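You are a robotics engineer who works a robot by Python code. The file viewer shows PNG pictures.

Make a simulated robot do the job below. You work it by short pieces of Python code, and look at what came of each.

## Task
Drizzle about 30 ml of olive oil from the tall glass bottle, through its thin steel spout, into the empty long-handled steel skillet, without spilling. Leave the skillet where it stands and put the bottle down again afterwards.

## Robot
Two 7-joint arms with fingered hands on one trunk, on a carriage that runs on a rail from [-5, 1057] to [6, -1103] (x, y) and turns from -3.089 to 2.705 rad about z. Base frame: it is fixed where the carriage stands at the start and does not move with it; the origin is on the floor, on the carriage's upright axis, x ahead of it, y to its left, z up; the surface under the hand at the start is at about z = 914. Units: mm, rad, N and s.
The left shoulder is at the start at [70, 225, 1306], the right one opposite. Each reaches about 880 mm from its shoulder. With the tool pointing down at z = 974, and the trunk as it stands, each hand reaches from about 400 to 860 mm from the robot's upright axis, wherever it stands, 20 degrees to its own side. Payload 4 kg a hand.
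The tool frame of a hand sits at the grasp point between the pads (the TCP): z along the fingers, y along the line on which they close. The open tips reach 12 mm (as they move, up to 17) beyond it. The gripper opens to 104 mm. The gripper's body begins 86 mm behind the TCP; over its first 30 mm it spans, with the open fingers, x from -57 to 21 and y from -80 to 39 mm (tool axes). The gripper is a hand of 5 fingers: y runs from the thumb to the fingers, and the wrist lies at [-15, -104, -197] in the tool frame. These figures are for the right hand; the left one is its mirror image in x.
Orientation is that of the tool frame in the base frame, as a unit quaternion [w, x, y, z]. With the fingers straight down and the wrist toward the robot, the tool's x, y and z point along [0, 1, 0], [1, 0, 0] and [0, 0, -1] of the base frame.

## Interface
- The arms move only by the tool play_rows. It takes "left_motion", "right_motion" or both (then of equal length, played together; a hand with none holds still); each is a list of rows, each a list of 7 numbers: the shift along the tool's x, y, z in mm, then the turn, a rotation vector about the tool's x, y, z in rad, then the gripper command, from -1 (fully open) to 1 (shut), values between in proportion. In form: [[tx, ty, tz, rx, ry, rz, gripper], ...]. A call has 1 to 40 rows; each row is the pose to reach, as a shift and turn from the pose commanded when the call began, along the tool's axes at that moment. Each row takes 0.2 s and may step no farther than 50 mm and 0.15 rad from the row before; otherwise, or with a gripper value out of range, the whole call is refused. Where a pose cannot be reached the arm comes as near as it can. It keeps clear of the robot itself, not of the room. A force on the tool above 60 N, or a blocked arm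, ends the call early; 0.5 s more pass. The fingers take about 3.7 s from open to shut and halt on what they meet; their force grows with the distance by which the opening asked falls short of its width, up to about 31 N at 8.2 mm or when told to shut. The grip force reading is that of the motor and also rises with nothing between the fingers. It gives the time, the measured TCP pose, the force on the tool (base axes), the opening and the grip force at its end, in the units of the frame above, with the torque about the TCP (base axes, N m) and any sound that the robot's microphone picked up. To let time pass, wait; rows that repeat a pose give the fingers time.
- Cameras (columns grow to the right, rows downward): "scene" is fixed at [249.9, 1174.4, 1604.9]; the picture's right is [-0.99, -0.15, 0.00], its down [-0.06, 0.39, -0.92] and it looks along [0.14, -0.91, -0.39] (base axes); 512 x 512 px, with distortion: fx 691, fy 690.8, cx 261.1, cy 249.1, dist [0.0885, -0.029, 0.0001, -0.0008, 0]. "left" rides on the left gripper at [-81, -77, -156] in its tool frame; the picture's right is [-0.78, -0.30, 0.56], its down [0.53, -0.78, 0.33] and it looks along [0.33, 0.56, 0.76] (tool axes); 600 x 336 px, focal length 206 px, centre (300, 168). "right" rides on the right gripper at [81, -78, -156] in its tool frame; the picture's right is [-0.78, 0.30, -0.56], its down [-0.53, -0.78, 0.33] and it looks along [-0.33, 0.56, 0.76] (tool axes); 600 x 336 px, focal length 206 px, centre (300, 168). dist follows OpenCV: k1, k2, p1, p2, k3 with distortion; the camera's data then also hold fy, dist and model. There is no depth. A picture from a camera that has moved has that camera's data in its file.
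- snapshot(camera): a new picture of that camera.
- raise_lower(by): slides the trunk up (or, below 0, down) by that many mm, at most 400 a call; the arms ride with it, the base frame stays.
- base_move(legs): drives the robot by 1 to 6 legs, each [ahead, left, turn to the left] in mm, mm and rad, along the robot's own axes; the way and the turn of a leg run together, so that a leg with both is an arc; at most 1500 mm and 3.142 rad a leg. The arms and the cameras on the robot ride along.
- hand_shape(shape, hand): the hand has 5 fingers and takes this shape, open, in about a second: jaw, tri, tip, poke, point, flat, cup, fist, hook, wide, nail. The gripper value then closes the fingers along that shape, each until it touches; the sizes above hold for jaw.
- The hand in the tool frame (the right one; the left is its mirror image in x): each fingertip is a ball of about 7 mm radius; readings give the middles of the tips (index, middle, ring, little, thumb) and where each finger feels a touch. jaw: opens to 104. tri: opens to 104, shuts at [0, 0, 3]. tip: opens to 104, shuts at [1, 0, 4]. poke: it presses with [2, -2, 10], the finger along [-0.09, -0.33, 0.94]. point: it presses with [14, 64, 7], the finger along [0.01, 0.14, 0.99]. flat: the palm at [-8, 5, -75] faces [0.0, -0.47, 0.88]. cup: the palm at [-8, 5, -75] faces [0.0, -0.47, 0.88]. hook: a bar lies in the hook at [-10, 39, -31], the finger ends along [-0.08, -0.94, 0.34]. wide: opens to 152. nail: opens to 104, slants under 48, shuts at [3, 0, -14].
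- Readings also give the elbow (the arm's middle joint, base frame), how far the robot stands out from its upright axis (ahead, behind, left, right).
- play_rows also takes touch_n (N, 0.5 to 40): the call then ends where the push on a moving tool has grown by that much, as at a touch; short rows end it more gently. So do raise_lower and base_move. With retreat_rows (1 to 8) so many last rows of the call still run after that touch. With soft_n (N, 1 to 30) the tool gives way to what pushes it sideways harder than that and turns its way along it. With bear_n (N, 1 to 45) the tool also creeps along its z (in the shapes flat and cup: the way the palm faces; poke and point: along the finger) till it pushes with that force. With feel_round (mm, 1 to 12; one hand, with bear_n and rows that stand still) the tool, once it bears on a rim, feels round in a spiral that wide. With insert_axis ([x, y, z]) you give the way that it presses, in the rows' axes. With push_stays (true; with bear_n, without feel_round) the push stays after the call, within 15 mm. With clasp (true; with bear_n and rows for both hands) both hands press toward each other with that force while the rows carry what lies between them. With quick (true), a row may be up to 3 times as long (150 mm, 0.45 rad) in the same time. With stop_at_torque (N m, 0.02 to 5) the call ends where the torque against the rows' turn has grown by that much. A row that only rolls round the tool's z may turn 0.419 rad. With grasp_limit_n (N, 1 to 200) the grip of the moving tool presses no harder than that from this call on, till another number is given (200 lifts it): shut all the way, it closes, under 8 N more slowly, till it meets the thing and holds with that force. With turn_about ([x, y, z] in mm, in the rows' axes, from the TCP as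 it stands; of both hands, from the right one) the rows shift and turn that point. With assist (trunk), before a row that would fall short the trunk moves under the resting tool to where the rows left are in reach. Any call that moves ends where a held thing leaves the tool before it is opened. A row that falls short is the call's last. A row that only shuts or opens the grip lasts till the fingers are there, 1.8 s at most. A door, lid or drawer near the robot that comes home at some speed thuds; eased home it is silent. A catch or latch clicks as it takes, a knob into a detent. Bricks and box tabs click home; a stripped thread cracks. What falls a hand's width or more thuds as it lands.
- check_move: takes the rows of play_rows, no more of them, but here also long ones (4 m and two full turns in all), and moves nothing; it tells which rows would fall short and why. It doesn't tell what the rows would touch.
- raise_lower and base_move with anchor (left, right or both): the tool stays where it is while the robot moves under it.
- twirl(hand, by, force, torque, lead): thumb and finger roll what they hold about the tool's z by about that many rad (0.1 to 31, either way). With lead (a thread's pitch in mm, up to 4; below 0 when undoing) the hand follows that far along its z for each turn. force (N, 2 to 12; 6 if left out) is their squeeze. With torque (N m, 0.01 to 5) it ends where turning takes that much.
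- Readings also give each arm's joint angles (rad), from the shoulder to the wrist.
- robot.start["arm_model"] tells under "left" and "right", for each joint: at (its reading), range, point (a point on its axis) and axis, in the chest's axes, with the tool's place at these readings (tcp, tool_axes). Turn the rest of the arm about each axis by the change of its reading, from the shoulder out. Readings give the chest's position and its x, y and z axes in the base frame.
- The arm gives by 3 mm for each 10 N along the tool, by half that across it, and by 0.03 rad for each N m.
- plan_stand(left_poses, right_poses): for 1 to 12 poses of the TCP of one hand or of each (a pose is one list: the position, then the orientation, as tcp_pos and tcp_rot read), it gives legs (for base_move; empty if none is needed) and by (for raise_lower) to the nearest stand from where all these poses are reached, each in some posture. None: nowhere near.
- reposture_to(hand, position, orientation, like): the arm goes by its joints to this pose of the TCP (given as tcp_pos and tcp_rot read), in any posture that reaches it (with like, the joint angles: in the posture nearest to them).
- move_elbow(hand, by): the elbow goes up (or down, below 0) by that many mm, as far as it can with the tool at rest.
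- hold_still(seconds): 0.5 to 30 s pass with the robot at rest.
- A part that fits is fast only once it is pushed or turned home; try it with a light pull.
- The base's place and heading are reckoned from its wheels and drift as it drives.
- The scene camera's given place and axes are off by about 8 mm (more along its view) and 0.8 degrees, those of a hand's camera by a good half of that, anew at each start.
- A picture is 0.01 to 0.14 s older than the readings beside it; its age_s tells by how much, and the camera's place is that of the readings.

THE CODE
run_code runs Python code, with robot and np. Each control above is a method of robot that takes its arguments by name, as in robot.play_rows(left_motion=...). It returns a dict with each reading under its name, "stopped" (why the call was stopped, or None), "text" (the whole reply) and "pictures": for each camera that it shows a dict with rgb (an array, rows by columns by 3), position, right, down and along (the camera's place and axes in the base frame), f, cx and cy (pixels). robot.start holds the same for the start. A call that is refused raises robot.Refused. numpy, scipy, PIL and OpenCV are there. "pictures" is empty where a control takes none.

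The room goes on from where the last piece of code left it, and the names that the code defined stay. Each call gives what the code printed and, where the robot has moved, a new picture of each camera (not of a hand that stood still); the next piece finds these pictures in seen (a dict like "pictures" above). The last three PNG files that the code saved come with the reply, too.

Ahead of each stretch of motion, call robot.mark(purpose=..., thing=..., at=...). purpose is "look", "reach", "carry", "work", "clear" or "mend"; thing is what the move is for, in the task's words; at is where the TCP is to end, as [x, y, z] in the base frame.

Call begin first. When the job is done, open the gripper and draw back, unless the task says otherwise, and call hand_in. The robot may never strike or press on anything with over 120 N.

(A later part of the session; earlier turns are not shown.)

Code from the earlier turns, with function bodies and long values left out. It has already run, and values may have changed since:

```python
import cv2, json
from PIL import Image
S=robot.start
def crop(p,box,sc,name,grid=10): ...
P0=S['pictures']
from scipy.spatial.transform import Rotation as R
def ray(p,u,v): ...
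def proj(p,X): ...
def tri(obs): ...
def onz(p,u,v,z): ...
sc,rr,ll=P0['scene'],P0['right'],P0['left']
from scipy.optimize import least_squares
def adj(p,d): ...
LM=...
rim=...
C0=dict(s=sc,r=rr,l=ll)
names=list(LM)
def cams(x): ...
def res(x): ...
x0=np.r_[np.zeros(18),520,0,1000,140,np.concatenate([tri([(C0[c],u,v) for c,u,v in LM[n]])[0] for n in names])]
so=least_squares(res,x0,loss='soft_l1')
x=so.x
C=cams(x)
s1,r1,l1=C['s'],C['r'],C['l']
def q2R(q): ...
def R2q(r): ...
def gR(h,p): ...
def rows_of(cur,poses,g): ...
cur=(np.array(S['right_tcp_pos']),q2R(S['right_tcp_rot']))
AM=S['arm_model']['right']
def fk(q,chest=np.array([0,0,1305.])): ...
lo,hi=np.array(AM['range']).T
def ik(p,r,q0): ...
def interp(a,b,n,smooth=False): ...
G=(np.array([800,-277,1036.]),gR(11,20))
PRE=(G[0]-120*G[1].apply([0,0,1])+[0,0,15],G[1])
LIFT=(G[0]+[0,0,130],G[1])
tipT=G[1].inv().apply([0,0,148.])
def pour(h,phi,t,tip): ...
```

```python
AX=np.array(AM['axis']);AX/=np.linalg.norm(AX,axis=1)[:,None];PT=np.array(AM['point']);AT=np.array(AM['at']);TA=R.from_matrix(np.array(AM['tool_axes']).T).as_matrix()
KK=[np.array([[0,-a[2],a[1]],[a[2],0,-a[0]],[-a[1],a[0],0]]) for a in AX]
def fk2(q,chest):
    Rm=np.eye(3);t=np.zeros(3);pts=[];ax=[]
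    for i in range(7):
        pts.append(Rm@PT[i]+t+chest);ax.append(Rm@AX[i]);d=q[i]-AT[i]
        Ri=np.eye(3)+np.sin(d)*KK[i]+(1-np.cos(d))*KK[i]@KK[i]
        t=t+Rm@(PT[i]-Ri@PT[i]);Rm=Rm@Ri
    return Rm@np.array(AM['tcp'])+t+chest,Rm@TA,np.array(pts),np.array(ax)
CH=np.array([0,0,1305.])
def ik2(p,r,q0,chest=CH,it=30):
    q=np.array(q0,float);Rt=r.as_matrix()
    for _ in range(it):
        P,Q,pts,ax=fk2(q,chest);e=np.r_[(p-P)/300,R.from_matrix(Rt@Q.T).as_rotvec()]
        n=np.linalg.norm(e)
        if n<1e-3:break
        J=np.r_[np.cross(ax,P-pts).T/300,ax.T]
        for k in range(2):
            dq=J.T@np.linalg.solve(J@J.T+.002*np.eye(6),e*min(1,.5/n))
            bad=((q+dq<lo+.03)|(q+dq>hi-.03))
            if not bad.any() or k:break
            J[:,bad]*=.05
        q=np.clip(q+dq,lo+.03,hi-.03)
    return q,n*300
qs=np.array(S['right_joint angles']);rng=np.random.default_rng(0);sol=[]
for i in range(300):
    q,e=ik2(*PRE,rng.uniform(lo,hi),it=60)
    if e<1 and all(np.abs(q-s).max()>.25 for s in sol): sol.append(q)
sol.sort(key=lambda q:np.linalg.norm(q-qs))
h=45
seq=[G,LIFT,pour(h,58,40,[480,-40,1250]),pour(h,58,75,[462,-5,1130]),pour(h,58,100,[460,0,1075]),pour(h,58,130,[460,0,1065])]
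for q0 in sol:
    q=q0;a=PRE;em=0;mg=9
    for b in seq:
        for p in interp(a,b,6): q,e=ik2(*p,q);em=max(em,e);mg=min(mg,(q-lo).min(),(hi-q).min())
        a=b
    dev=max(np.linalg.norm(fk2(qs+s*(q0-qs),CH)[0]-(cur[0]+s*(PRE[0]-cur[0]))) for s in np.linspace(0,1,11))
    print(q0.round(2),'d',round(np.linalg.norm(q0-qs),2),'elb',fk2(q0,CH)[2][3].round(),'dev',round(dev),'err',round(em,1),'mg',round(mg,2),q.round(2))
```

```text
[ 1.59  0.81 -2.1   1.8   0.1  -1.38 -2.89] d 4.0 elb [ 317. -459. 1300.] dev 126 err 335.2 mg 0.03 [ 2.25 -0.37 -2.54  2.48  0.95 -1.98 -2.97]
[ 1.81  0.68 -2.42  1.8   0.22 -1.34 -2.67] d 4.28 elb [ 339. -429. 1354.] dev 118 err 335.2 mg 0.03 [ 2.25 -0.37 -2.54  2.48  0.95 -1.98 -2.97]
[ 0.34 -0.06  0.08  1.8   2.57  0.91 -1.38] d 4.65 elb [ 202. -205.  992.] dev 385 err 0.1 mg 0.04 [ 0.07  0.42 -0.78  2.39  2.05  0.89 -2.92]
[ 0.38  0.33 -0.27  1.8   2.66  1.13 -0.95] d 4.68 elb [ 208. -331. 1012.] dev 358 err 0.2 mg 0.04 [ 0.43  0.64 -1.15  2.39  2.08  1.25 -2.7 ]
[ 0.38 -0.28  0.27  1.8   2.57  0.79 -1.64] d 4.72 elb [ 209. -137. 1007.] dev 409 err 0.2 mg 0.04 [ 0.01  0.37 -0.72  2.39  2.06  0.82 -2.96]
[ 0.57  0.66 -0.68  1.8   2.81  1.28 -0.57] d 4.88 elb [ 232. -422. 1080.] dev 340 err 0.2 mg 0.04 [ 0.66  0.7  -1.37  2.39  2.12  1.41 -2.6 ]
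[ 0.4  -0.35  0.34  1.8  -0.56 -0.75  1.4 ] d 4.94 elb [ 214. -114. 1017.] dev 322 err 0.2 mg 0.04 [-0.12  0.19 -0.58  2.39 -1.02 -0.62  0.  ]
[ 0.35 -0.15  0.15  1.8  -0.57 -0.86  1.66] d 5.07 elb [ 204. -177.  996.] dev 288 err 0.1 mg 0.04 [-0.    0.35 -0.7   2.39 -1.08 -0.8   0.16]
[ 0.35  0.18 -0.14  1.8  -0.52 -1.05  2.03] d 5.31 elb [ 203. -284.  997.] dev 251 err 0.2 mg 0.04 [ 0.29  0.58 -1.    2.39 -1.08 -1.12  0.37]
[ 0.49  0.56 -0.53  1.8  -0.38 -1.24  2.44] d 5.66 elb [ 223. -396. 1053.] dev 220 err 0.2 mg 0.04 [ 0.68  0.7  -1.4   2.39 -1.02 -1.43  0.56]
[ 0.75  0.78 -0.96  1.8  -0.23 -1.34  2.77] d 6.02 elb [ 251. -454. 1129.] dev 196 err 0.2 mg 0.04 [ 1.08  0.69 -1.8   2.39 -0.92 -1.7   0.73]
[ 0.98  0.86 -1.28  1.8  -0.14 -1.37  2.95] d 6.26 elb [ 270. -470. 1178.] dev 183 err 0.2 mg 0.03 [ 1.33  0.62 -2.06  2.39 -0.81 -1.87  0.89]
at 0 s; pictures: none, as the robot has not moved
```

```python
HP=np.array([[6,66,3],[-43,64,-19],[0,-66,2],[81,-78,-156],[-58,0,-100],[24,39,-86],[-15,-104,-197]],float)
def sweep(qa,qb,pa,pb,verbose=False):
    dev=0;zmin=9e9;cab=9e9;lh=9e9;xm=0
    for s in np.linspace(0,1,21):
        P,Q,pts,_=fk2(qa+s*(qb-qa),CH);u=(pb-pa);t=np.clip((P-pa)@u/(u@u),0,1);dev=max(dev,np.linalg.norm(P-pa-t*u))
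        H=np.r_[HP@Q.T+P,pts[3:]];zmin=min(zmin,H[:7,2].min());xm=max(xm,H[:,0].max())
        cab=min(cab,np.hypot(np.maximum(630-H[:,0],0),np.maximum(1405-H[:,2],0)).min())
        lh=min(lh,-H[:,1].max())
        if verbose:print(round(s,2),P.round(),'elb',pts[3].round(),'wr',pts[6].round())
    return dict(dev=round(dev),zmin=round(zmin),cab=round(cab),ymax=round(-lh),xmax=round(xm))
for tp in ([600,-320,1180],[640,-310,1150],[560,-330,1220],[620,-340,1200],[665,-305,1125]):
    tp=np.array(tp,float)
    for seed in ([0.57,0.66,-0.68,1.8,2.81,1.28,-0.57],[0.49,0.56,-0.53,1.8,-0.38,-1.24,2.44],[0.75,0.78,-0.96,1.8,-0.23,-1.34,2.77]):
        q,e=ik2(tp,G[1],seed,it=60);print(tp,q.round(2),round(e,1),fk2(q,CH)[2][3].round(),sweep(qs,q,cur[0],tp))
```

```text
[ 600. -320. 1180.] [ 0.31  0.42 -0.15  2.21  2.83  1.41 -1.14] 0.3 [ 185. -361. 1015.] {'dev': 288, 'zmin': 1146, 'cab': 115, 'ymax': -113, 'xmax': 617}
[ 600. -320. 1180.] [ 0.41  0.73 -0.39  2.21 -0.2  -1.5   2.33] 0.0 [ 191. -446. 1076.] {'dev': 216, 'zmin': 1146, 'cab': 23, 'ymax': -189, 'xmax': 629}
[ 600. -320. 1180.] [ 0.73  1.02 -0.84  2.21 -0.05 -1.54  2.7 ] 0.0 [ 207. -508. 1173.] {'dev': 192, 'zmin': 1146, 'cab': 29, 'ymax': -201, 'xmax': 636}
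[ 640. -310. 1150.] [ 0.41  0.56 -0.36  2.05  2.83  1.37 -0.89] 0.0 [ 203. -401. 1045.] {'dev': 263, 'zmin': 1116, 'cab': 71, 'ymax': -125, 'xmax': 657}
[ 640. -310. 1150.] [ 0.46  0.66 -0.46  2.05 -0.27 -1.4   2.36] 0.1 [ 207. -425. 1066.] {'dev': 211, 'zmin': 1116, 'cab': 10, 'ymax': -201, 'xmax': 666}
[ 640. -310. 1150.] [ 0.75  0.92 -0.9   2.05 -0.12 -1.47  2.71] 0.1 [ 229. -486. 1154.] {'dev': 191, 'zmin': 1116, 'cab': 24, 'ymax': -212, 'xmax': 672}
[ 560. -330. 1220.] [ 0.33  0.16  0.07  2.37  2.83  1.48 -1.52] 0.2 [ 197. -281.  994.] {'dev': 323, 'zmin': 1186, 'cab': 151, 'ymax': -102, 'xmax': 577}
[ 560. -330. 1220.] [ 0.41  0.8  -0.29  2.37 -0.09 -1.62  2.28] 0.0 [ 183. -465. 1092.] {'dev': 228, 'zmin': 1186, 'cab': 44, 'ymax': -173, 'xmax': 591}
[ 560. -330. 1220.] [ 0.75  1.14 -0.77  2.37  0.07 -1.62  2.69] 0.0 [ 186. -528. 1201.] {'dev': 200, 'zmin': 1186, 'cab': 39, 'ymax': -190, 'xmax': 600}
[ 620. -340. 1200.] [ 0.38  0.2   0.04  2.15  2.83  1.33 -1.44] 0.1 [ 213. -293. 1003.] {'dev': 308, 'zmin': 1166, 'cab': 115, 'ymax': -115, 'xmax': 637}
[ 620. -340. 1200.] [ 0.48  0.75 -0.35  2.15 -0.12 -1.46  2.29] 0.0 [ 203. -452. 1089.] {'dev': 226, 'zmin': 1166, 'cab': 6, 'ymax': -192, 'xmax': 644}
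[ 620. -340. 1200.] [ 0.79  1.05 -0.81  2.15  0.02 -1.48  2.66] 0.0 [ 209. -512. 1185.] {'dev': 198, 'zmin': 1166, 'cab': 11, 'ymax': -205, 'xmax': 650}
[ 665. -305. 1125.] [ 0.48  0.61 -0.5   1.93  2.82  1.32 -0.75] 0.1 [ 216. -413. 1061.] {'dev': 246, 'zmin': 1091, 'cab': 62, 'ymax': -136, 'xmax': 682}
[ 665. -305. 1125.] [ 0.47  0.61 -0.49  1.93 -0.32 -1.32  2.39] 0.0 [ 215. -412. 1060.] {'dev': 210, 'zmin': 1091, 'cab': 18, 'ymax': -210, 'xmax': 691}
[ 665. -305. 1125.] [ 0.76  0.85 -0.93  1.93 -0.17 -1.41  2.73] 0.0 [ 240. -471. 1142.] {'dev': 191, 'zmin': 1091, 'cab': 22, 'ymax': -221, 'xmax': 696}
at 0 s; pictures: none, as the robot has not moved
```

```python
out=[]
for tx in (520,560,600,640):
 for ty in (-300,-360):
  for tz in (1130,1170):
   for hh,pp in ((11,20),(30,20),(45,20),(30,35),(11,35)):
    for seed in ([0.49,0.56,-0.53,1.8,-0.38,-1.24,2.44],[0.75,0.78,-0.96,1.8,-0.23,-1.34,2.77]):
        tp=np.array([tx,ty,tz],float);q,e=ik2(tp,gR(hh,pp),seed,it=60)
        if e<1:
            w=sweep(qs,q,cur[0],tp)
            if w['dev']<195: out.append((w['cab'],tp,hh,pp,q.round(2),w))
out.sort(key=lambda o:-o[0])
for o in out[:30]:print(o)
o=out[0];sweep(qs,o[4],cur[0],o[1],True)
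# cabinet lower front edge from the right camera
for uv in((457,0),(590,197),(440,10),(575,200)):print(onz(r1,*uv,1400),ray(r1,*uv)[1])
for uv in((74,128),(0,102),(36,215)):print(ray(l1,*uv))
```

```text
(163, array([ 520., -360., 1130.]), 45, 20, array([ 1.99,  1.73, -2.38,  2.21, -0.22, -0.42,  2.97]), {'dev': 78, 'zmin': 1096, 'cab': 163, 'ymax': -247, 'xmax': 570})
(148, array([ 520., -360., 1170.]), 45, 20, array([ 1.3 ,  1.72, -1.62,  2.25, -0.1 , -0.42,  2.97]), {'dev': 79, 'zmin': 1136, 'cab': 148, 'ymax': -244, 'xmax': 570})
(141, array([ 520., -300., 1170.]), 45, 20, array([ 0.91,  1.61, -1.24,  2.36, -0.09, -0.65,  2.97]), {'dev': 97, 'zmin': 1136, 'cab': 141, 'ymax': -217, 'xmax': 571})
(138, array([ 520., -300., 1130.]), 45, 20, array([-0.33,  1.48, -0.09,  2.31, -0.22, -0.64,  2.97]), {'dev': 131, 'zmin': 1096, 'cab': 138, 'ymax': -165, 'xmax': 575})
(135, array([ 520., -360., 1130.]), 45, 20, array([-1.04,  1.39,  0.67,  2.21, -0.17, -0.41,  2.9 ]), {'dev': 159, 'zmin': 1096, 'cab': 135, 'ymax': -149, 'xmax': 578})
(133, array([ 520., -300., 1130.]), 45, 20, array([-0.36,  1.3 ,  0.04,  2.31, -0.03, -0.62,  2.65]), {'dev': 147, 'zmin': 1096, 'cab': 133, 'ymax': -154, 'xmax': 576})
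(129, array([ 520., -300., 1130.]), 30, 20, array([ 0.45,  1.39, -0.89,  2.41, -0.2 , -1.11,  2.97]), {'dev': 133, 'zmin': 1096, 'cab': 129, 'ymax': -187, 'xmax': 573})
(127, array([ 520., -360., 1130.]), 30, 20, array([-0.58,  1.42,  0.18,  2.33, -0.19, -0.87,  2.96]), {'dev': 160, 'zmin': 1096, 'cab': 127, 'ymax': -154, 'xmax': 579})
(123, array([ 560., -300., 1130.]), 45, 20, array([ 0.51,  1.43, -0.88,  2.2 , -0.14, -0.63,  2.91]), {'dev': 108, 'zmin': 1096, 'cab': 123, 'ymax': -216, 'xmax': 610})
(123, array([ 560., -360., 1170.]), 45, 20, array([ 0.65,  1.62, -0.95,  2.14, -0.06, -0.43,  2.97]), {'dev': 98, 'zmin': 1136, 'cab': 123, 'ymax': -229, 'xmax': 610})
(120, array([ 520., -360., 1130.]), 30, 20, array([-0.48,  1.28,  0.15,  2.33, -0.11, -0.85,  2.76]), {'dev': 164, 'zmin': 1096, 'cab': 120, 'ymax': -154, 'xmax': 579})
(119, array([ 520., -300., 1170.]), 45, 20, array([-0.43,  1.35,  0.22,  2.36,  0.14, -0.66,  2.58]), {'dev': 161, 'zmin': 1136, 'cab': 119, 'ymax': -140, 'xmax': 575})
(117, array([ 560., -360., 1130.]), 45, 20, array([-0.36,  1.49,  0.  ,  2.1 , -0.18, -0.42,  2.97]), {'dev': 128, 'zmin': 1096, 'cab': 117, 'ymax': -196, 'xmax': 613})
(112, array([ 520., -300., 1130.]), 30, 20, array([-0.1 ,  1.09, -0.2 ,  2.41, -0.12, -1.05,  2.57]), {'dev': 167, 'zmin': 1096, 'cab': 112, 'ymax': -152, 'xmax': 575})
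(111, array([ 560., -360., 1130.]), 45, 20, array([-0.33,  1.35,  0.07,  2.1 ,  0.09, -0.41,  2.6 ]), {'dev': 144, 'zmin': 1096, 'cab': 111, 'ymax': -186, 'xmax': 614})
(110, array([ 520., -300., 1170.]), 30, 20, array([ 0.53,  1.44, -0.83,  2.46, -0.05, -1.13,  2.9 ]), {'dev': 142, 'zmin': 1136, 'cab': 110, 'ymax': -179, 'xmax': 571})
(108, array([ 560., -300., 1170.]), 45, 20, array([ 0.59,  1.48, -0.85,  2.24,  0.05, -0.64,  2.8 ]), {'dev': 115, 'zmin': 1136, 'cab': 108, 'ymax': -208, 'xmax': 610})
(107, array([ 520., -360., 1130.]), 30, 35, array([ 0.56,  1.57, -0.85,  2.35,  0.23, -0.99,  2.68]), {'dev': 139, 'zmin': 1106, 'cab': 107, 'ymax': -203, 'xmax': 583})
(106, array([ 520., -360., 1170.]), 30, 20, array([-0.66,  1.38,  0.41,  2.38,  0.02, -0.88,  2.78]), {'dev': 178, 'zmin': 1136, 'cab': 106, 'ymax': -136, 'xmax': 578})
(106, array([ 600., -300., 1130.]), 45, 20, array([ 0.61,  1.32, -0.9 ,  2.08, -0.01, -0.6 ,  2.75]), {'dev': 117, 'zmin': 1096, 'cab': 106, 'ymax': -223, 'xmax': 650})
(106, array([ 600., -360., 1130.]), 45, 20, array([ 0.55,  1.44, -0.85,  1.98, -0.06, -0.41,  2.86]), {'dev': 108, 'zmin': 1096, 'cab': 106, 'ymax': -233, 'xmax': 650})
(105, array([ 560., -300., 1130.]), 45, 20, array([-0.02,  1.21, -0.2 ,  2.2 ,  0.12, -0.62,  2.45]), {'dev': 148, 'zmin': 1096, 'cab': 105, 'ymax': -177, 'xmax': 613})
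(105, array([ 560., -360., 1130.]), 30, 20, array([ 0.04,  1.38, -0.37,  2.22, -0.11, -0.86,  2.87]), {'dev': 145, 'zmin': 1096, 'cab': 105, 'ymax': -194, 'xmax': 610})
(103, array([ 560., -300., 1130.]), 30, 20, array([ 0.53,  1.29, -0.89,  2.29, -0.13, -1.07,  2.87]), {'dev': 139, 'zmin': 1096, 'cab': 103, 'ymax': -199, 'xmax': 608})
(101, array([ 520., -360., 1170.]), 30, 20, array([-0.53,  1.3 ,  0.32,  2.38,  0.06, -0.89,  2.67]), {'dev': 179, 'zmin': 1136, 'cab': 101, 'ymax': -140, 'xmax': 577})
(100, array([ 560., -360., 1170.]), 45, 20, array([-0.52,  1.43,  0.32,  2.14,  0.23, -0.44,  2.57]), {'dev': 158, 'zmin': 1136, 'cab': 100, 'ymax': -167, 'xmax': 614})
(98, array([ 520., -300., 1170.]), 30, 20, array([-0.03,  1.11, -0.13,  2.46,  0.03, -1.13,  2.49]), {'dev': 182, 'zmin': 1136, 'cab': 98, 'ymax': -145, 'xmax': 573})
(94, array([ 520., -300., 1130.]), 30, 35, array([ 0.63,  1.36, -0.87,  2.42,  0.21, -1.26,  2.59]), {'dev': 160, 'zmin': 1106, 'cab': 94, 'ymax': -186, 'xmax': 586})
(94, array([ 520., -360., 1130.]), 11, 20, array([ 0.19,  1.23, -0.56,  2.39, -0.2 , -1.44,  2.87]), {'dev': 166, 'zmin': 1096, 'cab': 94, 'ymax': -180, 'xmax': 584})
(93, array([ 520., -300., 1130.]), 11, 20, array([ 0.53,  1.09, -0.92,  2.42, -0.25, -1.66,  2.85]), {'dev': 168, 'zmin': 1096, 'cab': 93, 'ymax': -183, 'xmax': 583})
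0.0 [ 405. -328. 1266.] elb [  30. -515. 1479.] wr [ 333. -343. 1419.]
0.05 [ 408. -317. 1265.] elb [  19. -520. 1468.] wr [ 331. -357. 1411.]
0.1 [ 415. -309. 1269.] elb [   9. -524. 1456.] wr [ 329. -370. 1402.]
0.15 [ 424. -305. 1276.] elb [   1. -528. 1444.] wr [ 327. -382. 1392.]
0.2 [ 436. -307. 1285.] elb [  -6. -532. 1431.] wr [ 326. -393. 1382.]
0.25 [ 447. -314. 1292.] elb [ -12. -536. 1417.] wr [ 325. -402. 1371.]
0.3 [ 458. -326. 1296.] elb [ -16. -539. 1404.] wr [ 325. -410. 1359.]
0.35 [ 468. -341. 1296.] elb [ -19. -542. 1390.] wr [ 325. -417. 1347.]
0.4 [ 477. -356. 1290.] elb [ -20. -545. 1377.] wr [ 327. -422. 1335.]
0.45 [ 483. -370. 1280.] elb [ -20. -548. 1364.] wr [ 329. -427. 1322.]
0.5 [ 488. -381. 1265.] elb [ -19. -550. 1352.] wr [ 331. -430. 1309.]
0.55 [ 491. -387. 1247.] elb [ -17. -553. 1340.] wr [ 335. -432. 1295.]
0.6 [ 493. -389. 1228.] elb [ -13. -554. 1328.] wr [ 338. -433. 1281.]
0.65 [ 495. -386. 1209.] elb [  -9. -556. 1318.] wr [ 342. -433. 1267.]
0.7 [ 496. -380. 1193.] elb [  -3. -558. 1309.] wr [ 346. -432. 1253.]
0.75 [ 498. -372. 1178.] elb [   3. -559. 1300.] wr [ 350. -430. 1239.]
0.8 [ 501. -364. 1167.] elb [   9. -560. 1293.] wr [ 354. -427. 1224.]
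0.85 [ 504. -358. 1157.] elb [  17. -561. 1287.] wr [ 357. -424. 1210.]
0.9 [ 509. -354. 1148.] elb [  24. -562. 1282.] wr [ 360. -421. 1196.]
0.95 [ 514. -354. 1140.] elb [  32. -562. 1278.] wr [ 362. -417. 1182.]
1.0 [ 519. -359. 1129.] elb [  39. -563. 1275.] wr [ 364. -414. 1168.]
[ 818.2 -416.8 1400. ] [ 0.944 -0.327 -0.045]
[ 1122.  -1631.4  1400. ] [ 0.498 -0.867 -0.015]
[ 573.  -328.8 1400. ] [ 0.945 -0.316 -0.091]
[ 603.6 -731.2 1400. ] [ 0.495 -0.868 -0.042]
(array([ 428.199,   38.497, 1455.63 ]), array([ 0.687,  0.725, -0.056]))
(array([ 428.199,   38.497, 1455.63 ]), array([0.686, 0.723, 0.088]))
(array([ 428.199,   38.497, 1455.63 ]), array([ 0.459,  0.885, -0.075]))
at 0 s; pictures: none, as the robot has not moved
```

```python
W=(np.array([580,-320,1135.]),gR(24,20))
q,e=ik2(*W,[0.62,1.05,-0.85,2.15,-0.12,-1.15,2.7],it=60);w=sweep(qs,q,cur[0],W[0]);print(q,e,w)
assert w['cab']>70 and w['dev']<190
robot.mark(purpose='reach',thing='tall glass bottle of olive oil',at=[800,-277,1036])
r=robot.reposture_to(hand='right',position=W[0].tolist(),orientation=[float(v) for v in R2q(W[1])],like=q.tolist())
print(r['text'])
```

```text
[ 0.522  1.216 -0.807  2.237 -0.097 -1.162  2.808] 0.05911622210756652 {'dev': 155, 'zmin': 1101, 'cab': 77, 'ymax': -205, 'xmax': 625}
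time_s: 6.3
left_tcp_pos: [506.1, 118.2, 1302.7]
left_tcp_rot: [0.0, 0.707, 0.708, 0.001]
left_wrist_force: [1.1, -0.8, -0.3]
left_wrist_torque: [0.02, 0.01, -0.01]
left_gripper_width: 103.7
left_finger_force: 0.0
left_shape: jaw
left_fingertips: [[-6.0, 58.0, 2.9], [11.0, 58.7, 3.4], [27.1, 60.6, 0.0], [42.9, 56.5, -19.6], [-0.4, -59.0, 2.3]]
left_joint angles: [1.92, 0.702, -1.353, 1.984, 1.374, -1.682, 1.248]
left_elbow: [324.2, 428.4, 1403.3]
right_tcp_pos: [579.8, -318.9, 1134.5]
right_tcp_rot: [-0.118, 0.801, 0.169, 0.561]
right_wrist_force: [0.3, -0.2, 0.5]
right_wrist_torque: [0.01, 0.02, -0.01]
right_gripper_width: 104.0
right_finger_force: 0.0
right_shape: jaw
right_fingertips: [[6.1, 57.8, 3.1], [-11.4, 59.3, 3.3], [-28.0, 59.0, -0.1], [-43.7, 57.2, -19.0], [0.5, -58.7, 1.9]]
right_joint angles: [0.457, 1.189, -0.733, 2.234, -0.101, -1.161, 2.773]
right_elbow: [143.6, -536.0, 1187.1]
trunk travel left (down, up): [-801.0, 139.0]
robot x, y, heading: [-3.8, -0.8, -0.004]
stands out: [618.0, 228.0, 1278.0, 1324.0]
chest position: [-0.1, 0.5, 1305.2]
chest axes: [[1.0, 0.0, 0.0], [0.0, 1.0, 0.0], [0.0, 0.0, 1.0]]
at 6 s; pictures: scene, right
```

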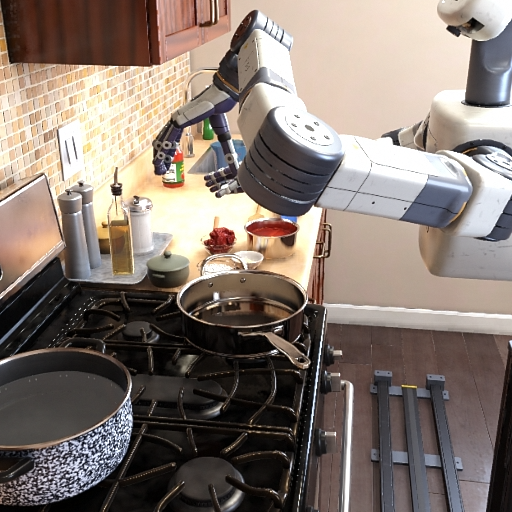

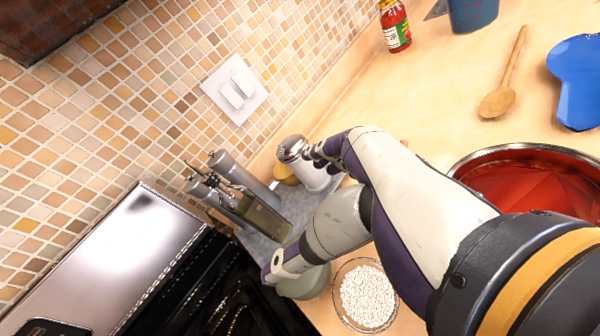

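```python
P1=dict(seen);r2=P1['right'];print({a:b for a,b in r2.items() if a!='rgb'})
def virt(p,target,f=1500,size=(700,1000),up=(0,0,1)):
    o=np.array(p['position'],float);a=np.array(target)-o;a/=np.linalg.norm(a);rt=np.cross(a,up);rt/=np.linalg.norm(rt);dn=np.cross(a,rt)
    u,v=np.meshgrid(np.arange(size[0]),np.arange(size[1]))
    D=a+((u-size[0]/2)/f)[...,None]*rt+((v-size[1]/2)/f)[...,None]*dn
    uv=proj(p,o+D.reshape(-1,3)*100).reshape(size[1],size[0],2).astype(np.float32)
    return dict(rgb=cv2.remap(p['rgb'],uv[...,0],uv[...,1],cv2.INTER_CUBIC),position=o,right=rt,down=dn,along=a,f=f,cx=size[0]/2,cy=size[1]/2)
def save(v,n): Image.fromarray(v['rgb']).save(n)
B=np.array([797,-277,1050.])
v2=virt(r2,B,1400);save(v2,'a.png')
v0=virt(rr,B,2200);save(v0,'b.png')
vl=virt(ll,B-[0,0,40],2400);save(vl,'c.png')
```

```text
{'position': array([ 440.9, -298.9, 1264.2]), 'right': array([-0.602, -0.59 , -0.539]), 'down': array([-0.196,  0.763, -0.616]), 'along': array([ 0.774, -0.265, -0.575]), 'f': 205.9, 'cx': 300.0, 'cy': 168.0, 'age_s': 0.104}
at 6 s; pictures: a.png, b.png, c.png
```

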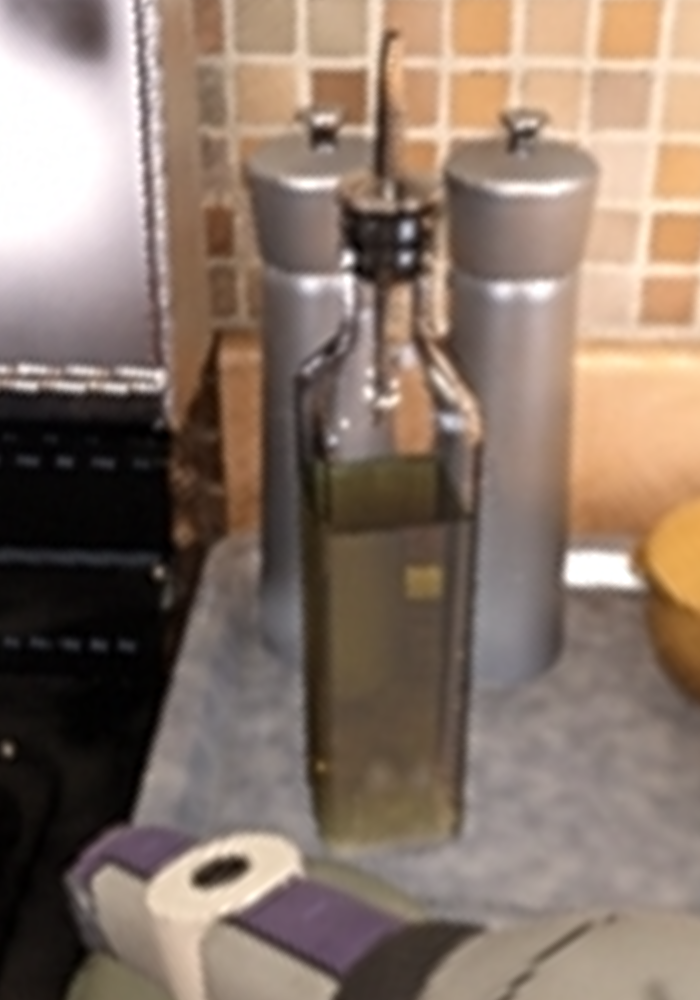

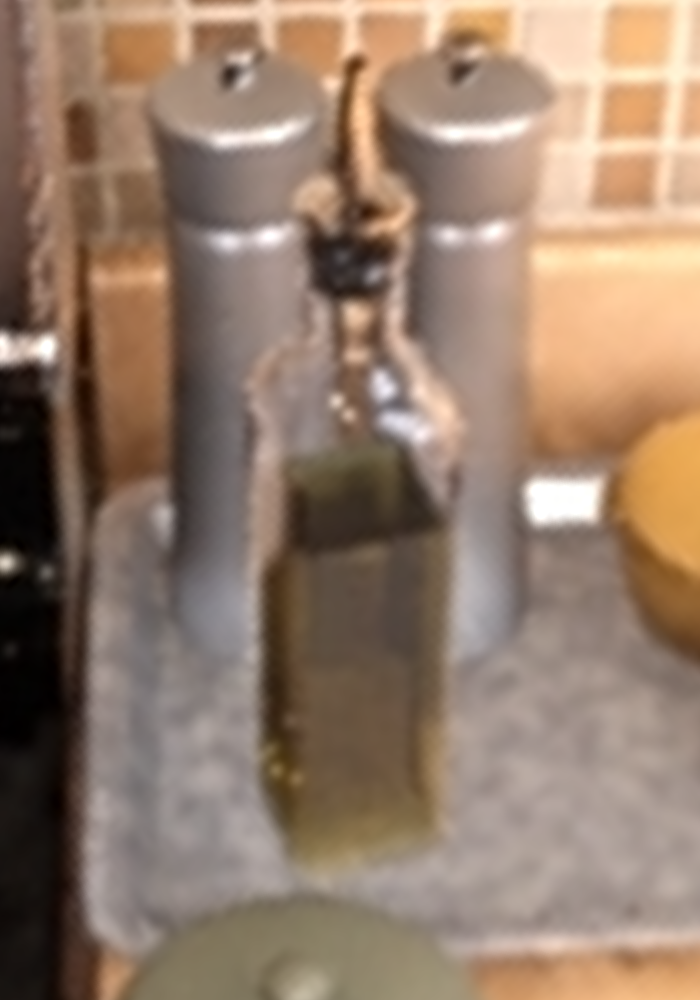

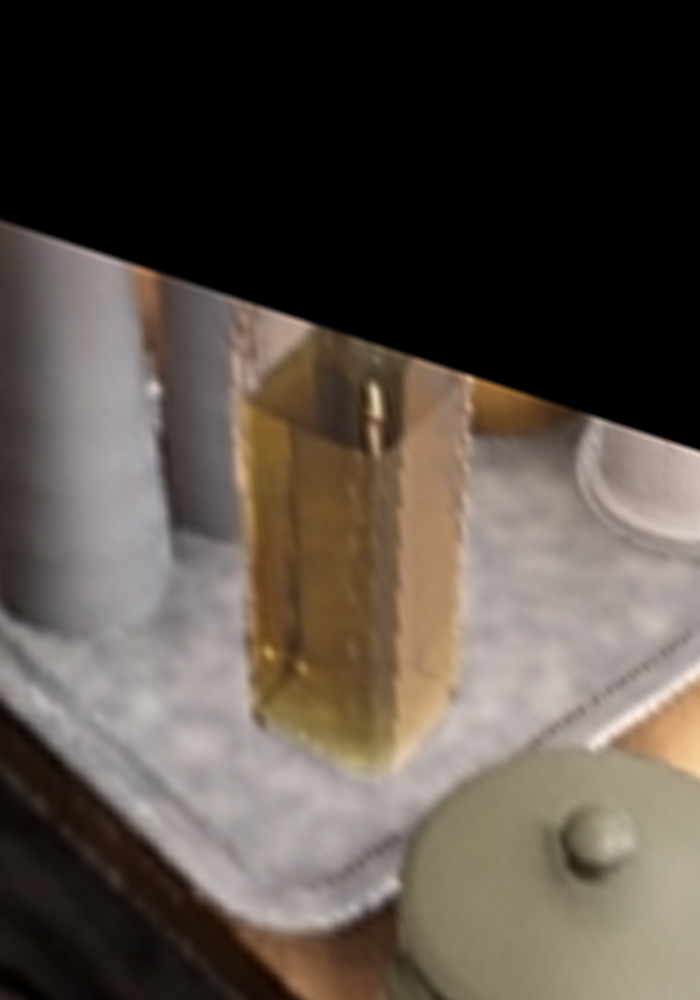

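```python
crop(r2,(170,40,350,220),6,'a.png')
crop(rr,(280,20,420,150),7,'b.png')
crop(sc,(20,105,200,215),6,'c.png')
```

```text
at 6 s; pictures: a.png, b.png, c.png
```

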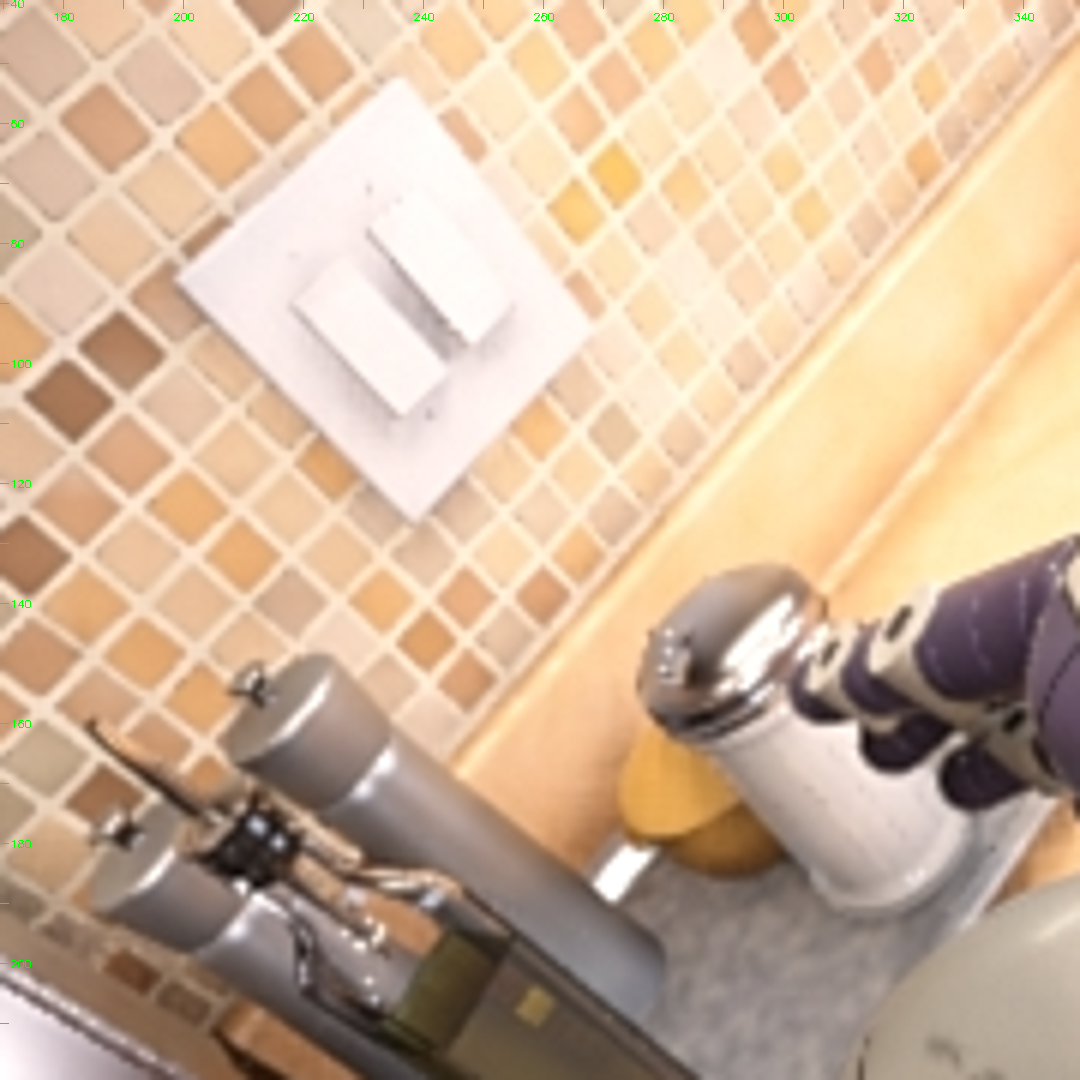

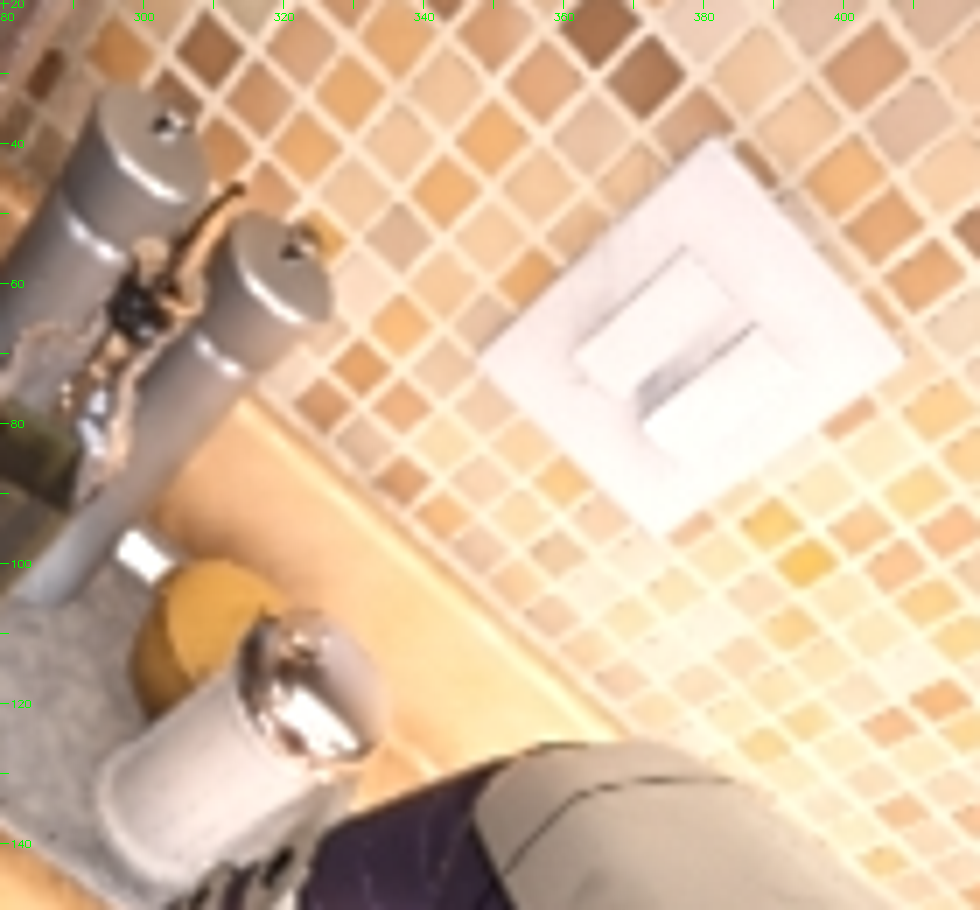

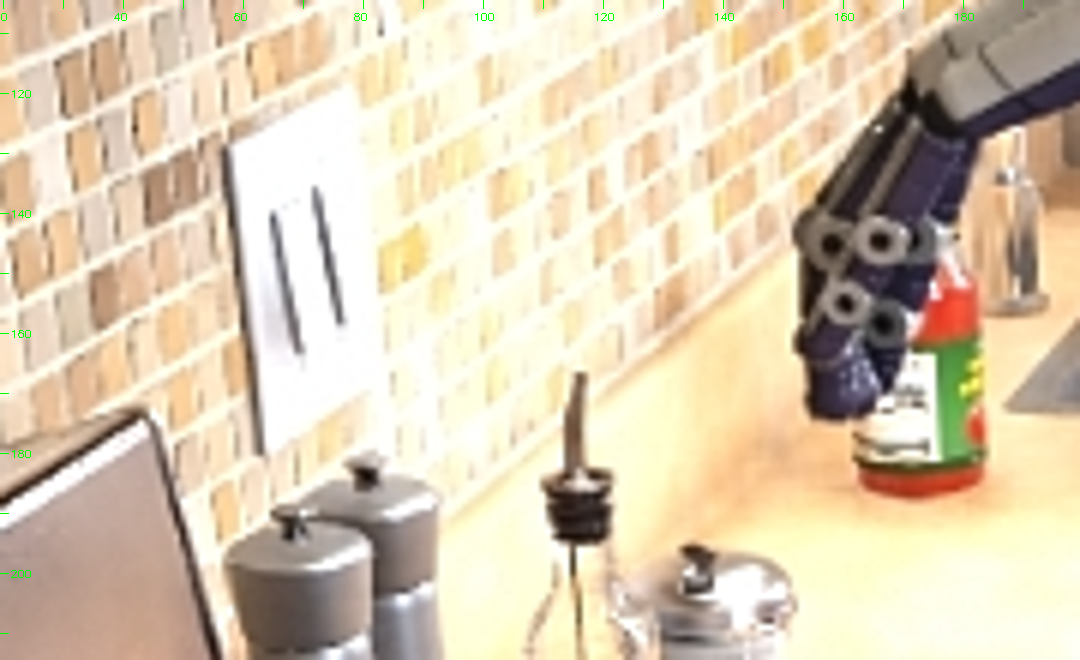

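```python
def adjc(p,d):
    M=np.c_[p['right'],p['down'],p['along']]
    return adj(p,np.r_[M@d[:3],M@d[3:]])
def back(v,p,u,w):
    o,d=ray(v,u,w);return tuple(proj(p,o+d*300)[0])
LM=dict(tip=[('s',116.2,166.3),('r',313.7,46.2),('r2',184.3,159.5)],knob=[('s',167,253),('r',249.5,119.3),('l',516,66)],m1=[('s',68.5,190.5),('r',304,37),('r2',188,177.3)],m2=[('s',80,182),('r',322.5,54.3),('r2',210.7,152.8)],stopper=[('s',116,190),('r',299,63.3),('r2',211,180)],
  burner=[('s',137.5,327.5),('r',149.5,69.5),('l',402,152)],riv1=[('s',210,284),('r',140.5,108),('l',477.5,168)],riv2=[('s',242,279.5),('l',529,190)],
  sw1=[('s',58,128.7),('r',382,39),('r2',198.7,86)],sw2=[('s',64,180.3),('r',347.8,70.5),('r2',238.5,126.3)],sw3=[('s',77.7,118.5),('r',408.8,70.3),('r2',235.7,52.5)],sw4=[('r',374,96.3),('r2',268,93.7)],
  t1=[('r',371.5,30),('r2',189.7,97.7),('s',50,135.3)],t2=[('r',365,23.3),('r2',181,106),('s',45.5,137.3)],t3=[('r',394.5,99.7),('r2',272,67.7),('s',88.5,146)],t4=[('r',330.7,72),('r2',240.3,145.3)],t5=[('r',403,29),('r2',187,60.5)],t6=[('r',286,30),('r2',191,201)],
  oilc=[('r',*back(v0,rr,305,555)),('r2',*back(v2,r2,330,532)),('l',*back(vl,ll,383,452)),('s',127.5,225.5)])
C0=dict(s=sc,r=rr,l=ll,r2=r2)
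def BA():
    global names,x,C,L
    names=list(LM)
    def cams(x): return {k:adjc(C0[k],x[6*'srl'.index(k[0]):][:6]) for k in C0}
    def res(x):
        C=cams(x);r=[]
        r+=list(x[0:3]/7)+list(x[3:6]/.009)+list(x[6:9]/3.5)+list(x[9:12]/.006)+list(x[12:15]/3.5)+list(x[15:18]/.006)
        for i,n in enumerate(names):
            X=x[22+3*i:25+3*i]
            for c,u,v in LM[n]: r+=list((proj(C[c],X)[0]-[u,v])/.6)
        for c in rim:
            for u,v in rim[c]:
                o,d=ray(C[c],u,v);X=o+d*(x[20]-o[2])/d[2];r.append((np.hypot(*(X[:2]-x[18:20]))-x[21])/2.5)
        return np.array(r)
    x0=np.r_[np.zeros(18),460,0,1020,126,np.concatenate([tri([(C0[c],u,v) for c,u,v in LM[n]])[0] for n in names])]
    so=least_squares(res,x0,loss='soft_l1',x_scale='jac');x=so.x;C=cams(x)
    print(x[:18].reshape(3,6),'rim',x[18:22],so.cost)
    L={n:x[22+3*i:25+3*i] for i,n in enumerate(names)}
    for n in names:print(n,L[n].round(1),[round(float(np.linalg.norm(proj(C[c],L[n])[0]-[u,v])),1) for c,u,v in LM[n]])
BA()
zo=L['oilc'][2]
for c,v,pts in(('r2',v2,[(330,532),(470,518),(440,457),(310,463)]),('r',v0,[(305,555),(444,525),(400,443),(280,465)]),('l',vl,[(383,452),(462,392),(245,398)])):
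    print(c,[onz(C[c],*back(v,C0[c],*p),zo) for p in pts])
for c,v,pts in(('r2',v2,[(322,852),(462,838)]),('r',v0,[(298,880),(445,845)]),('l',vl,[(380,782),(461,700),(252,725)])):
    print(c,[onz(C[c],*back(v,C0[c],*p),920) for p in pts])
```

```text
[[ 4.353 -1.542 -2.594  0.014  0.005  0.001]
 [ 5.301  3.439 -1.483 -0.008 -0.004  0.002]
 [ 3.169  0.469  2.042  0.001  0.002  0.001]] rim [ 455.015   -2.281 1018.537  126.816] 17.284383370119926
tip [ 791.4 -285.4 1182. ] [0.4, 0.1, 0.3]
knob [ 677.3 -261.4  986.4] [0.3, 0.3, 0.2]
m1 [ 897.6 -257.8 1128.7] [0.2, 1.0, 0.4]
m2 [ 897.3 -324.2 1129.1] [0.1, 0.5, 0.3]
stopper [ 795.6 -283.8 1126.6] [0.3, 0.9, 0.2]
burner [672.2 -12.7 926.9] [0.1, 0.1, 0.1]
riv1 [537.5 -88.1 998.2] [0.1, 0.1, 0.1]
riv2 [ 473.5 -117.1  999.2] [0.9, 0.3]
sw1 [ 985.  -429.8 1228.9] [0.2, 0.5, 0.6]
sw2 [ 985.1 -429.1 1099.3] [0.5, 0.7, 0.1]
sw3 [ 986.2 -556.4 1227.7] [0.4, 0.3, 0.5]
sw4 [ 988.8 -559.1 1099.8] [0.3, 0.2]
t1 [ 990.7 -394.7 1222.5] [0.5, 0.4, 0.8]
t2 [ 989.7 -367.9 1222.4] [0.2, 0.1, 0.2]
t3 [ 989.  -616.6 1140.5] [0.4, 0.3, 0.1]
t4 [ 976.1 -392.6 1063.6] [0.6, 0.4]
t5 [ 991.2 -451.9 1278.1] [0.1, 0.1]
t6 [ 981.8 -207.  1060.1] [0.2, 0.1]
oilc [ 770.7 -269.6 1047.5] [0.5, 0.1, 0.1, 0.3]
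r2 [array([ 770.8, -269.3, 1047.5]), array([ 780.5, -309.1, 1047.5]), array([ 816. , -300. , 1047.5]), array([ 810.1, -260. , 1047.5])]
r [array([ 772. , -270.5, 1047.5]), array([ 781.8, -308.6, 1047.5]), array([ 819. , -300. , 1047.5]), array([ 811.3, -265.7, 1047.5])]
l [array([ 770.9, -269.5, 1047.5]), array([ 775.3, -301. , 1047.5]), array([ 810.5, -256. , 1047.5])]
r2 [array([ 773.1, -264.6,  920. ]), array([ 782.3, -311. ,  920. ])]
r [array([ 771.4, -266.5,  920. ]), array([ 782.3, -312.2,  920. ])]
l [array([ 769.6, -269. ,  920. ]), array([ 778.1, -308.9,  920. ]), array([ 811.2, -254.5,  920. ])]
at 6 s; pictures: none, as the robot has not moved
```

```python
from scipy.spatial.transform import RotationSpline
from scipy.interpolate import CubicSpline, PchipInterpolator
G=(np.array([796,-283.5,1031.]),gR(14,20))
PRE=(G[0]-75*G[1].apply([0,0,1]),G[1])
def path(keys,step=25,rstep=.08,nmin=3):
    P=np.array([k[0] for k in keys]);Rs=R.concatenate([k[1] for k in keys])
    d=[max(np.linalg.norm(P[i+1]-P[i])/step,(Rs[i+1]*Rs[i].inv()).magnitude()/rstep,.01) for i in range(len(P)-1)]
    t=np.r_[0,np.cumsum(d)];n=max(nmin,int(np.ceil(t[-1]*1.25)))
    s=np.arange(1,n+1)/n;s=.4*s+.6*s*s*(3-2*s);tt=s*t[-1]
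    pp=PchipInterpolator(t,P)(tt);rs=RotationSpline(t,Rs)(tt)
    return [(pp[i],rs[i]) for i in range(n)]
cur=W
def brief(r):
    print(r['stopped'],{k.replace('right_',''):v for k,v in r.items() if k=='time_s' or (k.startswith('right_') and k not in('right_shape',))},r.get('chest position'))
def go(poses,g,**kw):
    global cur,last
    last=r=robot.play_rows(right_motion=rows_of(cur,poses,g),**kw)
    cur=poses[-1] if not r['stopped'] else (np.array(r['right_tcp_pos']),q2R(r['right_tcp_rot']))
    return r
pp=path([cur,(G[0]-140*G[1].apply([0,0,1])+[0,0,10],gR(16,20)),PRE])
print(len(pp),robot.check_move(right_motion=rows_of(cur,pp+[G],-1))['text'])
r=go(pp,-1);brief(r);print(PRE[0],R2q(PRE[1]))
r3=robot.snapshot(camera='right')['pictures']['right']
MR=x[6:12].copy()
def box(c,h,w,zs):
    a=np.radians(h);u=np.array([np.cos(a),np.sin(a),0]);v=np.array([-np.sin(a),np.cos(a),0])
    return [np.array([[c[0],c[1],z]+w/2*(i*u+j*v) for i,j in((-1,-1),(-1,1),(1,1),(1,-1))]) for z in zs]
v3=virt(adjc(r3,MR),[795.5,-283.7,1070],1000)
im=v3['rgb'].copy()
for b in box([795.5,-283.7],14,42,[1047.5])+box([795.5,-283.7],14,47,[920]):
    for p in proj(v3,b):cv2.circle(im,tuple(p.round().astype(int)),3,(0,255,0),1)
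for n in('tip','stopper','m1','m2'):cv2.circle(im,tuple(proj(v3,L[n])[0].round().astype(int)),3,(0,255,0),1)
Image.fromarray(im).save('a.png')
```

```text
9 every row is in reach
right fingertips at the last pose, as now bent (base frame): [[815.0, -339.0, 1036.0], [810.0, -341.0, 1019.0], [801.0, -343.0, 1005.0], [778.0, -347.0, 997.0], [783.0, -226.0, 1030.0]]
None {'time_s': 8.6, 'tcp_pos': [727.6, -298.6, 1057.1], 'tcp_rot': [-0.072, 0.813, 0.1, 0.569], 'wrist_force': [1.0, 0.2, 0.8], 'wrist_torque': [-0.02, -0.01, -0.02], 'gripper_width': 104.0, 'finger_force': 0.1, 'fingertips': [[6.1, 57.8, 3.1], [-11.4, 59.3, 3.3], [-28.0, 59.0, -0.1], [-43.7, 57.2, -19.0], [0.5, -58.7, 1.9]], 'joint angles': [0.677, 0.672, -0.846, 1.597, -0.311, -1.119, 2.71], 'elbow': [253.6, -425.9, 1101.6]} [-0.2, 0.5, 1305.3]
[ 727.617 -300.55  1056.652] [np.float64(-0.06990138369076636), np.float64(0.8130462091681606), np.float64(0.09982952178648372), np.float64(0.5693010845723745)]
at 9 s; pictures: scene, right, a.png
```

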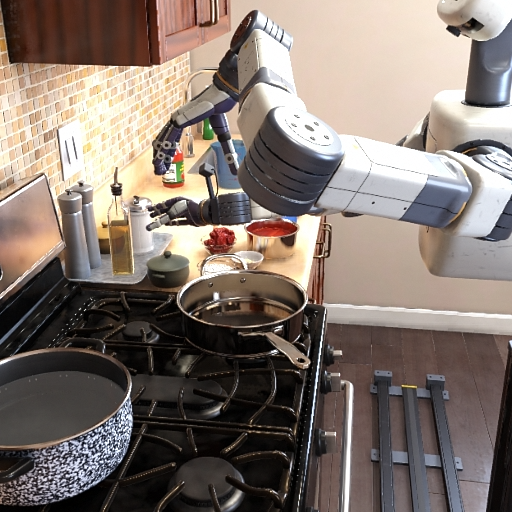

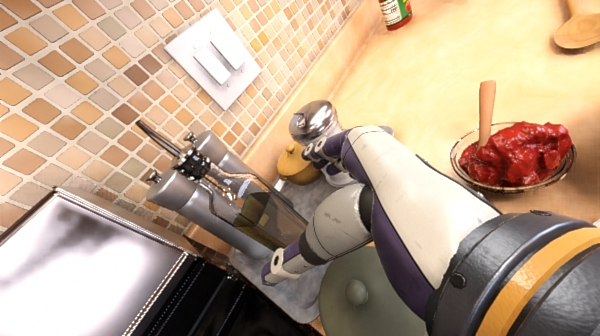

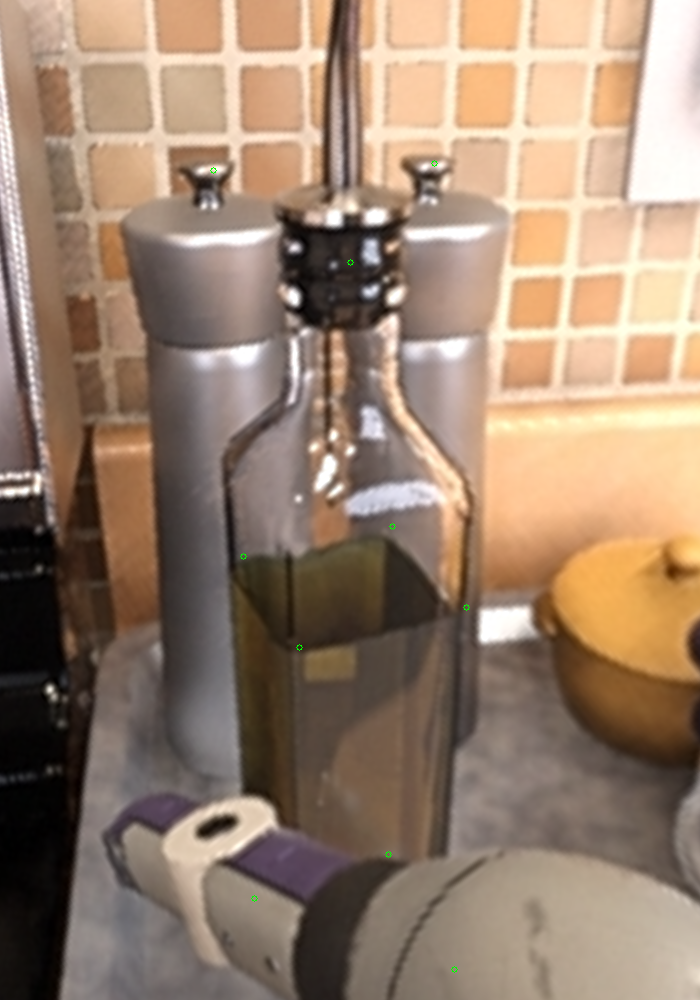

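```python
h0=robot.hold_still(seconds=4);print(h0['text'])
G=(np.array([796,-284.,1031.]),gR(14,20))
pp=path([cur,G],step=14)
r=go(pp,np.linspace(-.95,-.45,len(pp)));brief(r)
r4=robot.snapshot(camera='right')['pictures']['right']
v4=virt(adjc(r4,MR),[795.5,-283.7,1085],600);save(v4,'a.png')
```

```text
time_s: 12.6
left_tcp_pos: [506.1, 118.2, 1302.7]
left_tcp_rot: [0.0, 0.707, 0.708, 0.001]
left_wrist_force: [0.2, -0.5, 0.0]
left_mean force: [-0.02, -0.16, 0.0]
left_wrist_torque: [0.03, 0.0, -0.01]
left_gripper_width: 103.7
left_finger_force: 0.0
left_shape: jaw
left_fingertips: [[-6.0, 58.0, 2.9], [11.0, 58.7, 3.4], [27.1, 60.6, 0.0], [42.9, 56.5, -19.6], [-0.4, -59.0, 2.3]]
left_joint angles: [1.92, 0.702, -1.353, 1.984, 1.374, -1.682, 1.25]
left_elbow: [324.2, 428.4, 1403.3]
right_tcp_pos: [727.4, -298.9, 1057.0]
right_tcp_rot: [-0.071, 0.813, 0.1, 0.569]
right_wrist_force: [0.0, 0.2, -1.0]
right_mean force: [0.09, 0.2, 0.04]
right_wrist_torque: [-0.03, -0.01, 0.0]
right_gripper_width: 104.0
right_finger_force: 0.1
right_shape: jaw
right_fingertips: [[6.1, 57.8, 3.1], [-11.4, 59.3, 3.3], [-28.0, 59.0, -0.1], [-43.7, 57.2, -19.0], [0.5, -58.7, 1.9]]
right_joint angles: [0.677, 0.674, -0.846, 1.599, -0.309, -1.121, 2.71]
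right_elbow: [253.6, -425.9, 1101.6]
trunk travel left (down, up): [-801.0, 139.0]
robot x, y, heading: [-3.8, -0.8, -0.004]
stands out: [756.0, 228.0, 1278.0, 1324.0]
chest position: [-0.1, 0.5, 1305.3]
chest axes: [[1.0, 0.0, 0.0], [0.0, 1.0, 0.0], [0.0, 0.0, 1.0]]
None {'time_s': 14.4, 'tcp_pos': [795.3, -285.9, 1030.8], 'tcp_rot': [-0.071, 0.813, 0.1, 0.569], 'wrist_force': [0.2, 0.0, 0.7], 'wrist_torque': [0.01, 0.0, 0.0], 'gripper_width': 76.2, 'finger_force': 0.1, 'fingertips': [[5.4, 44.7, 3.7], [-11.1, 45.2, 4.9], [-27.6, 45.8, 0.5], [-43.1, 46.1, -13.9], [0.4, -44.0, 3.2]], 'joint angles': [0.768, 0.469, -0.815, 1.236, -0.396, -0.948, 2.7], 'elbow': [296.1, -363.2, 1094.1]} [-0.1, 0.4, 1304.8]
at 14 s; pictures: scene, right, a.png
```

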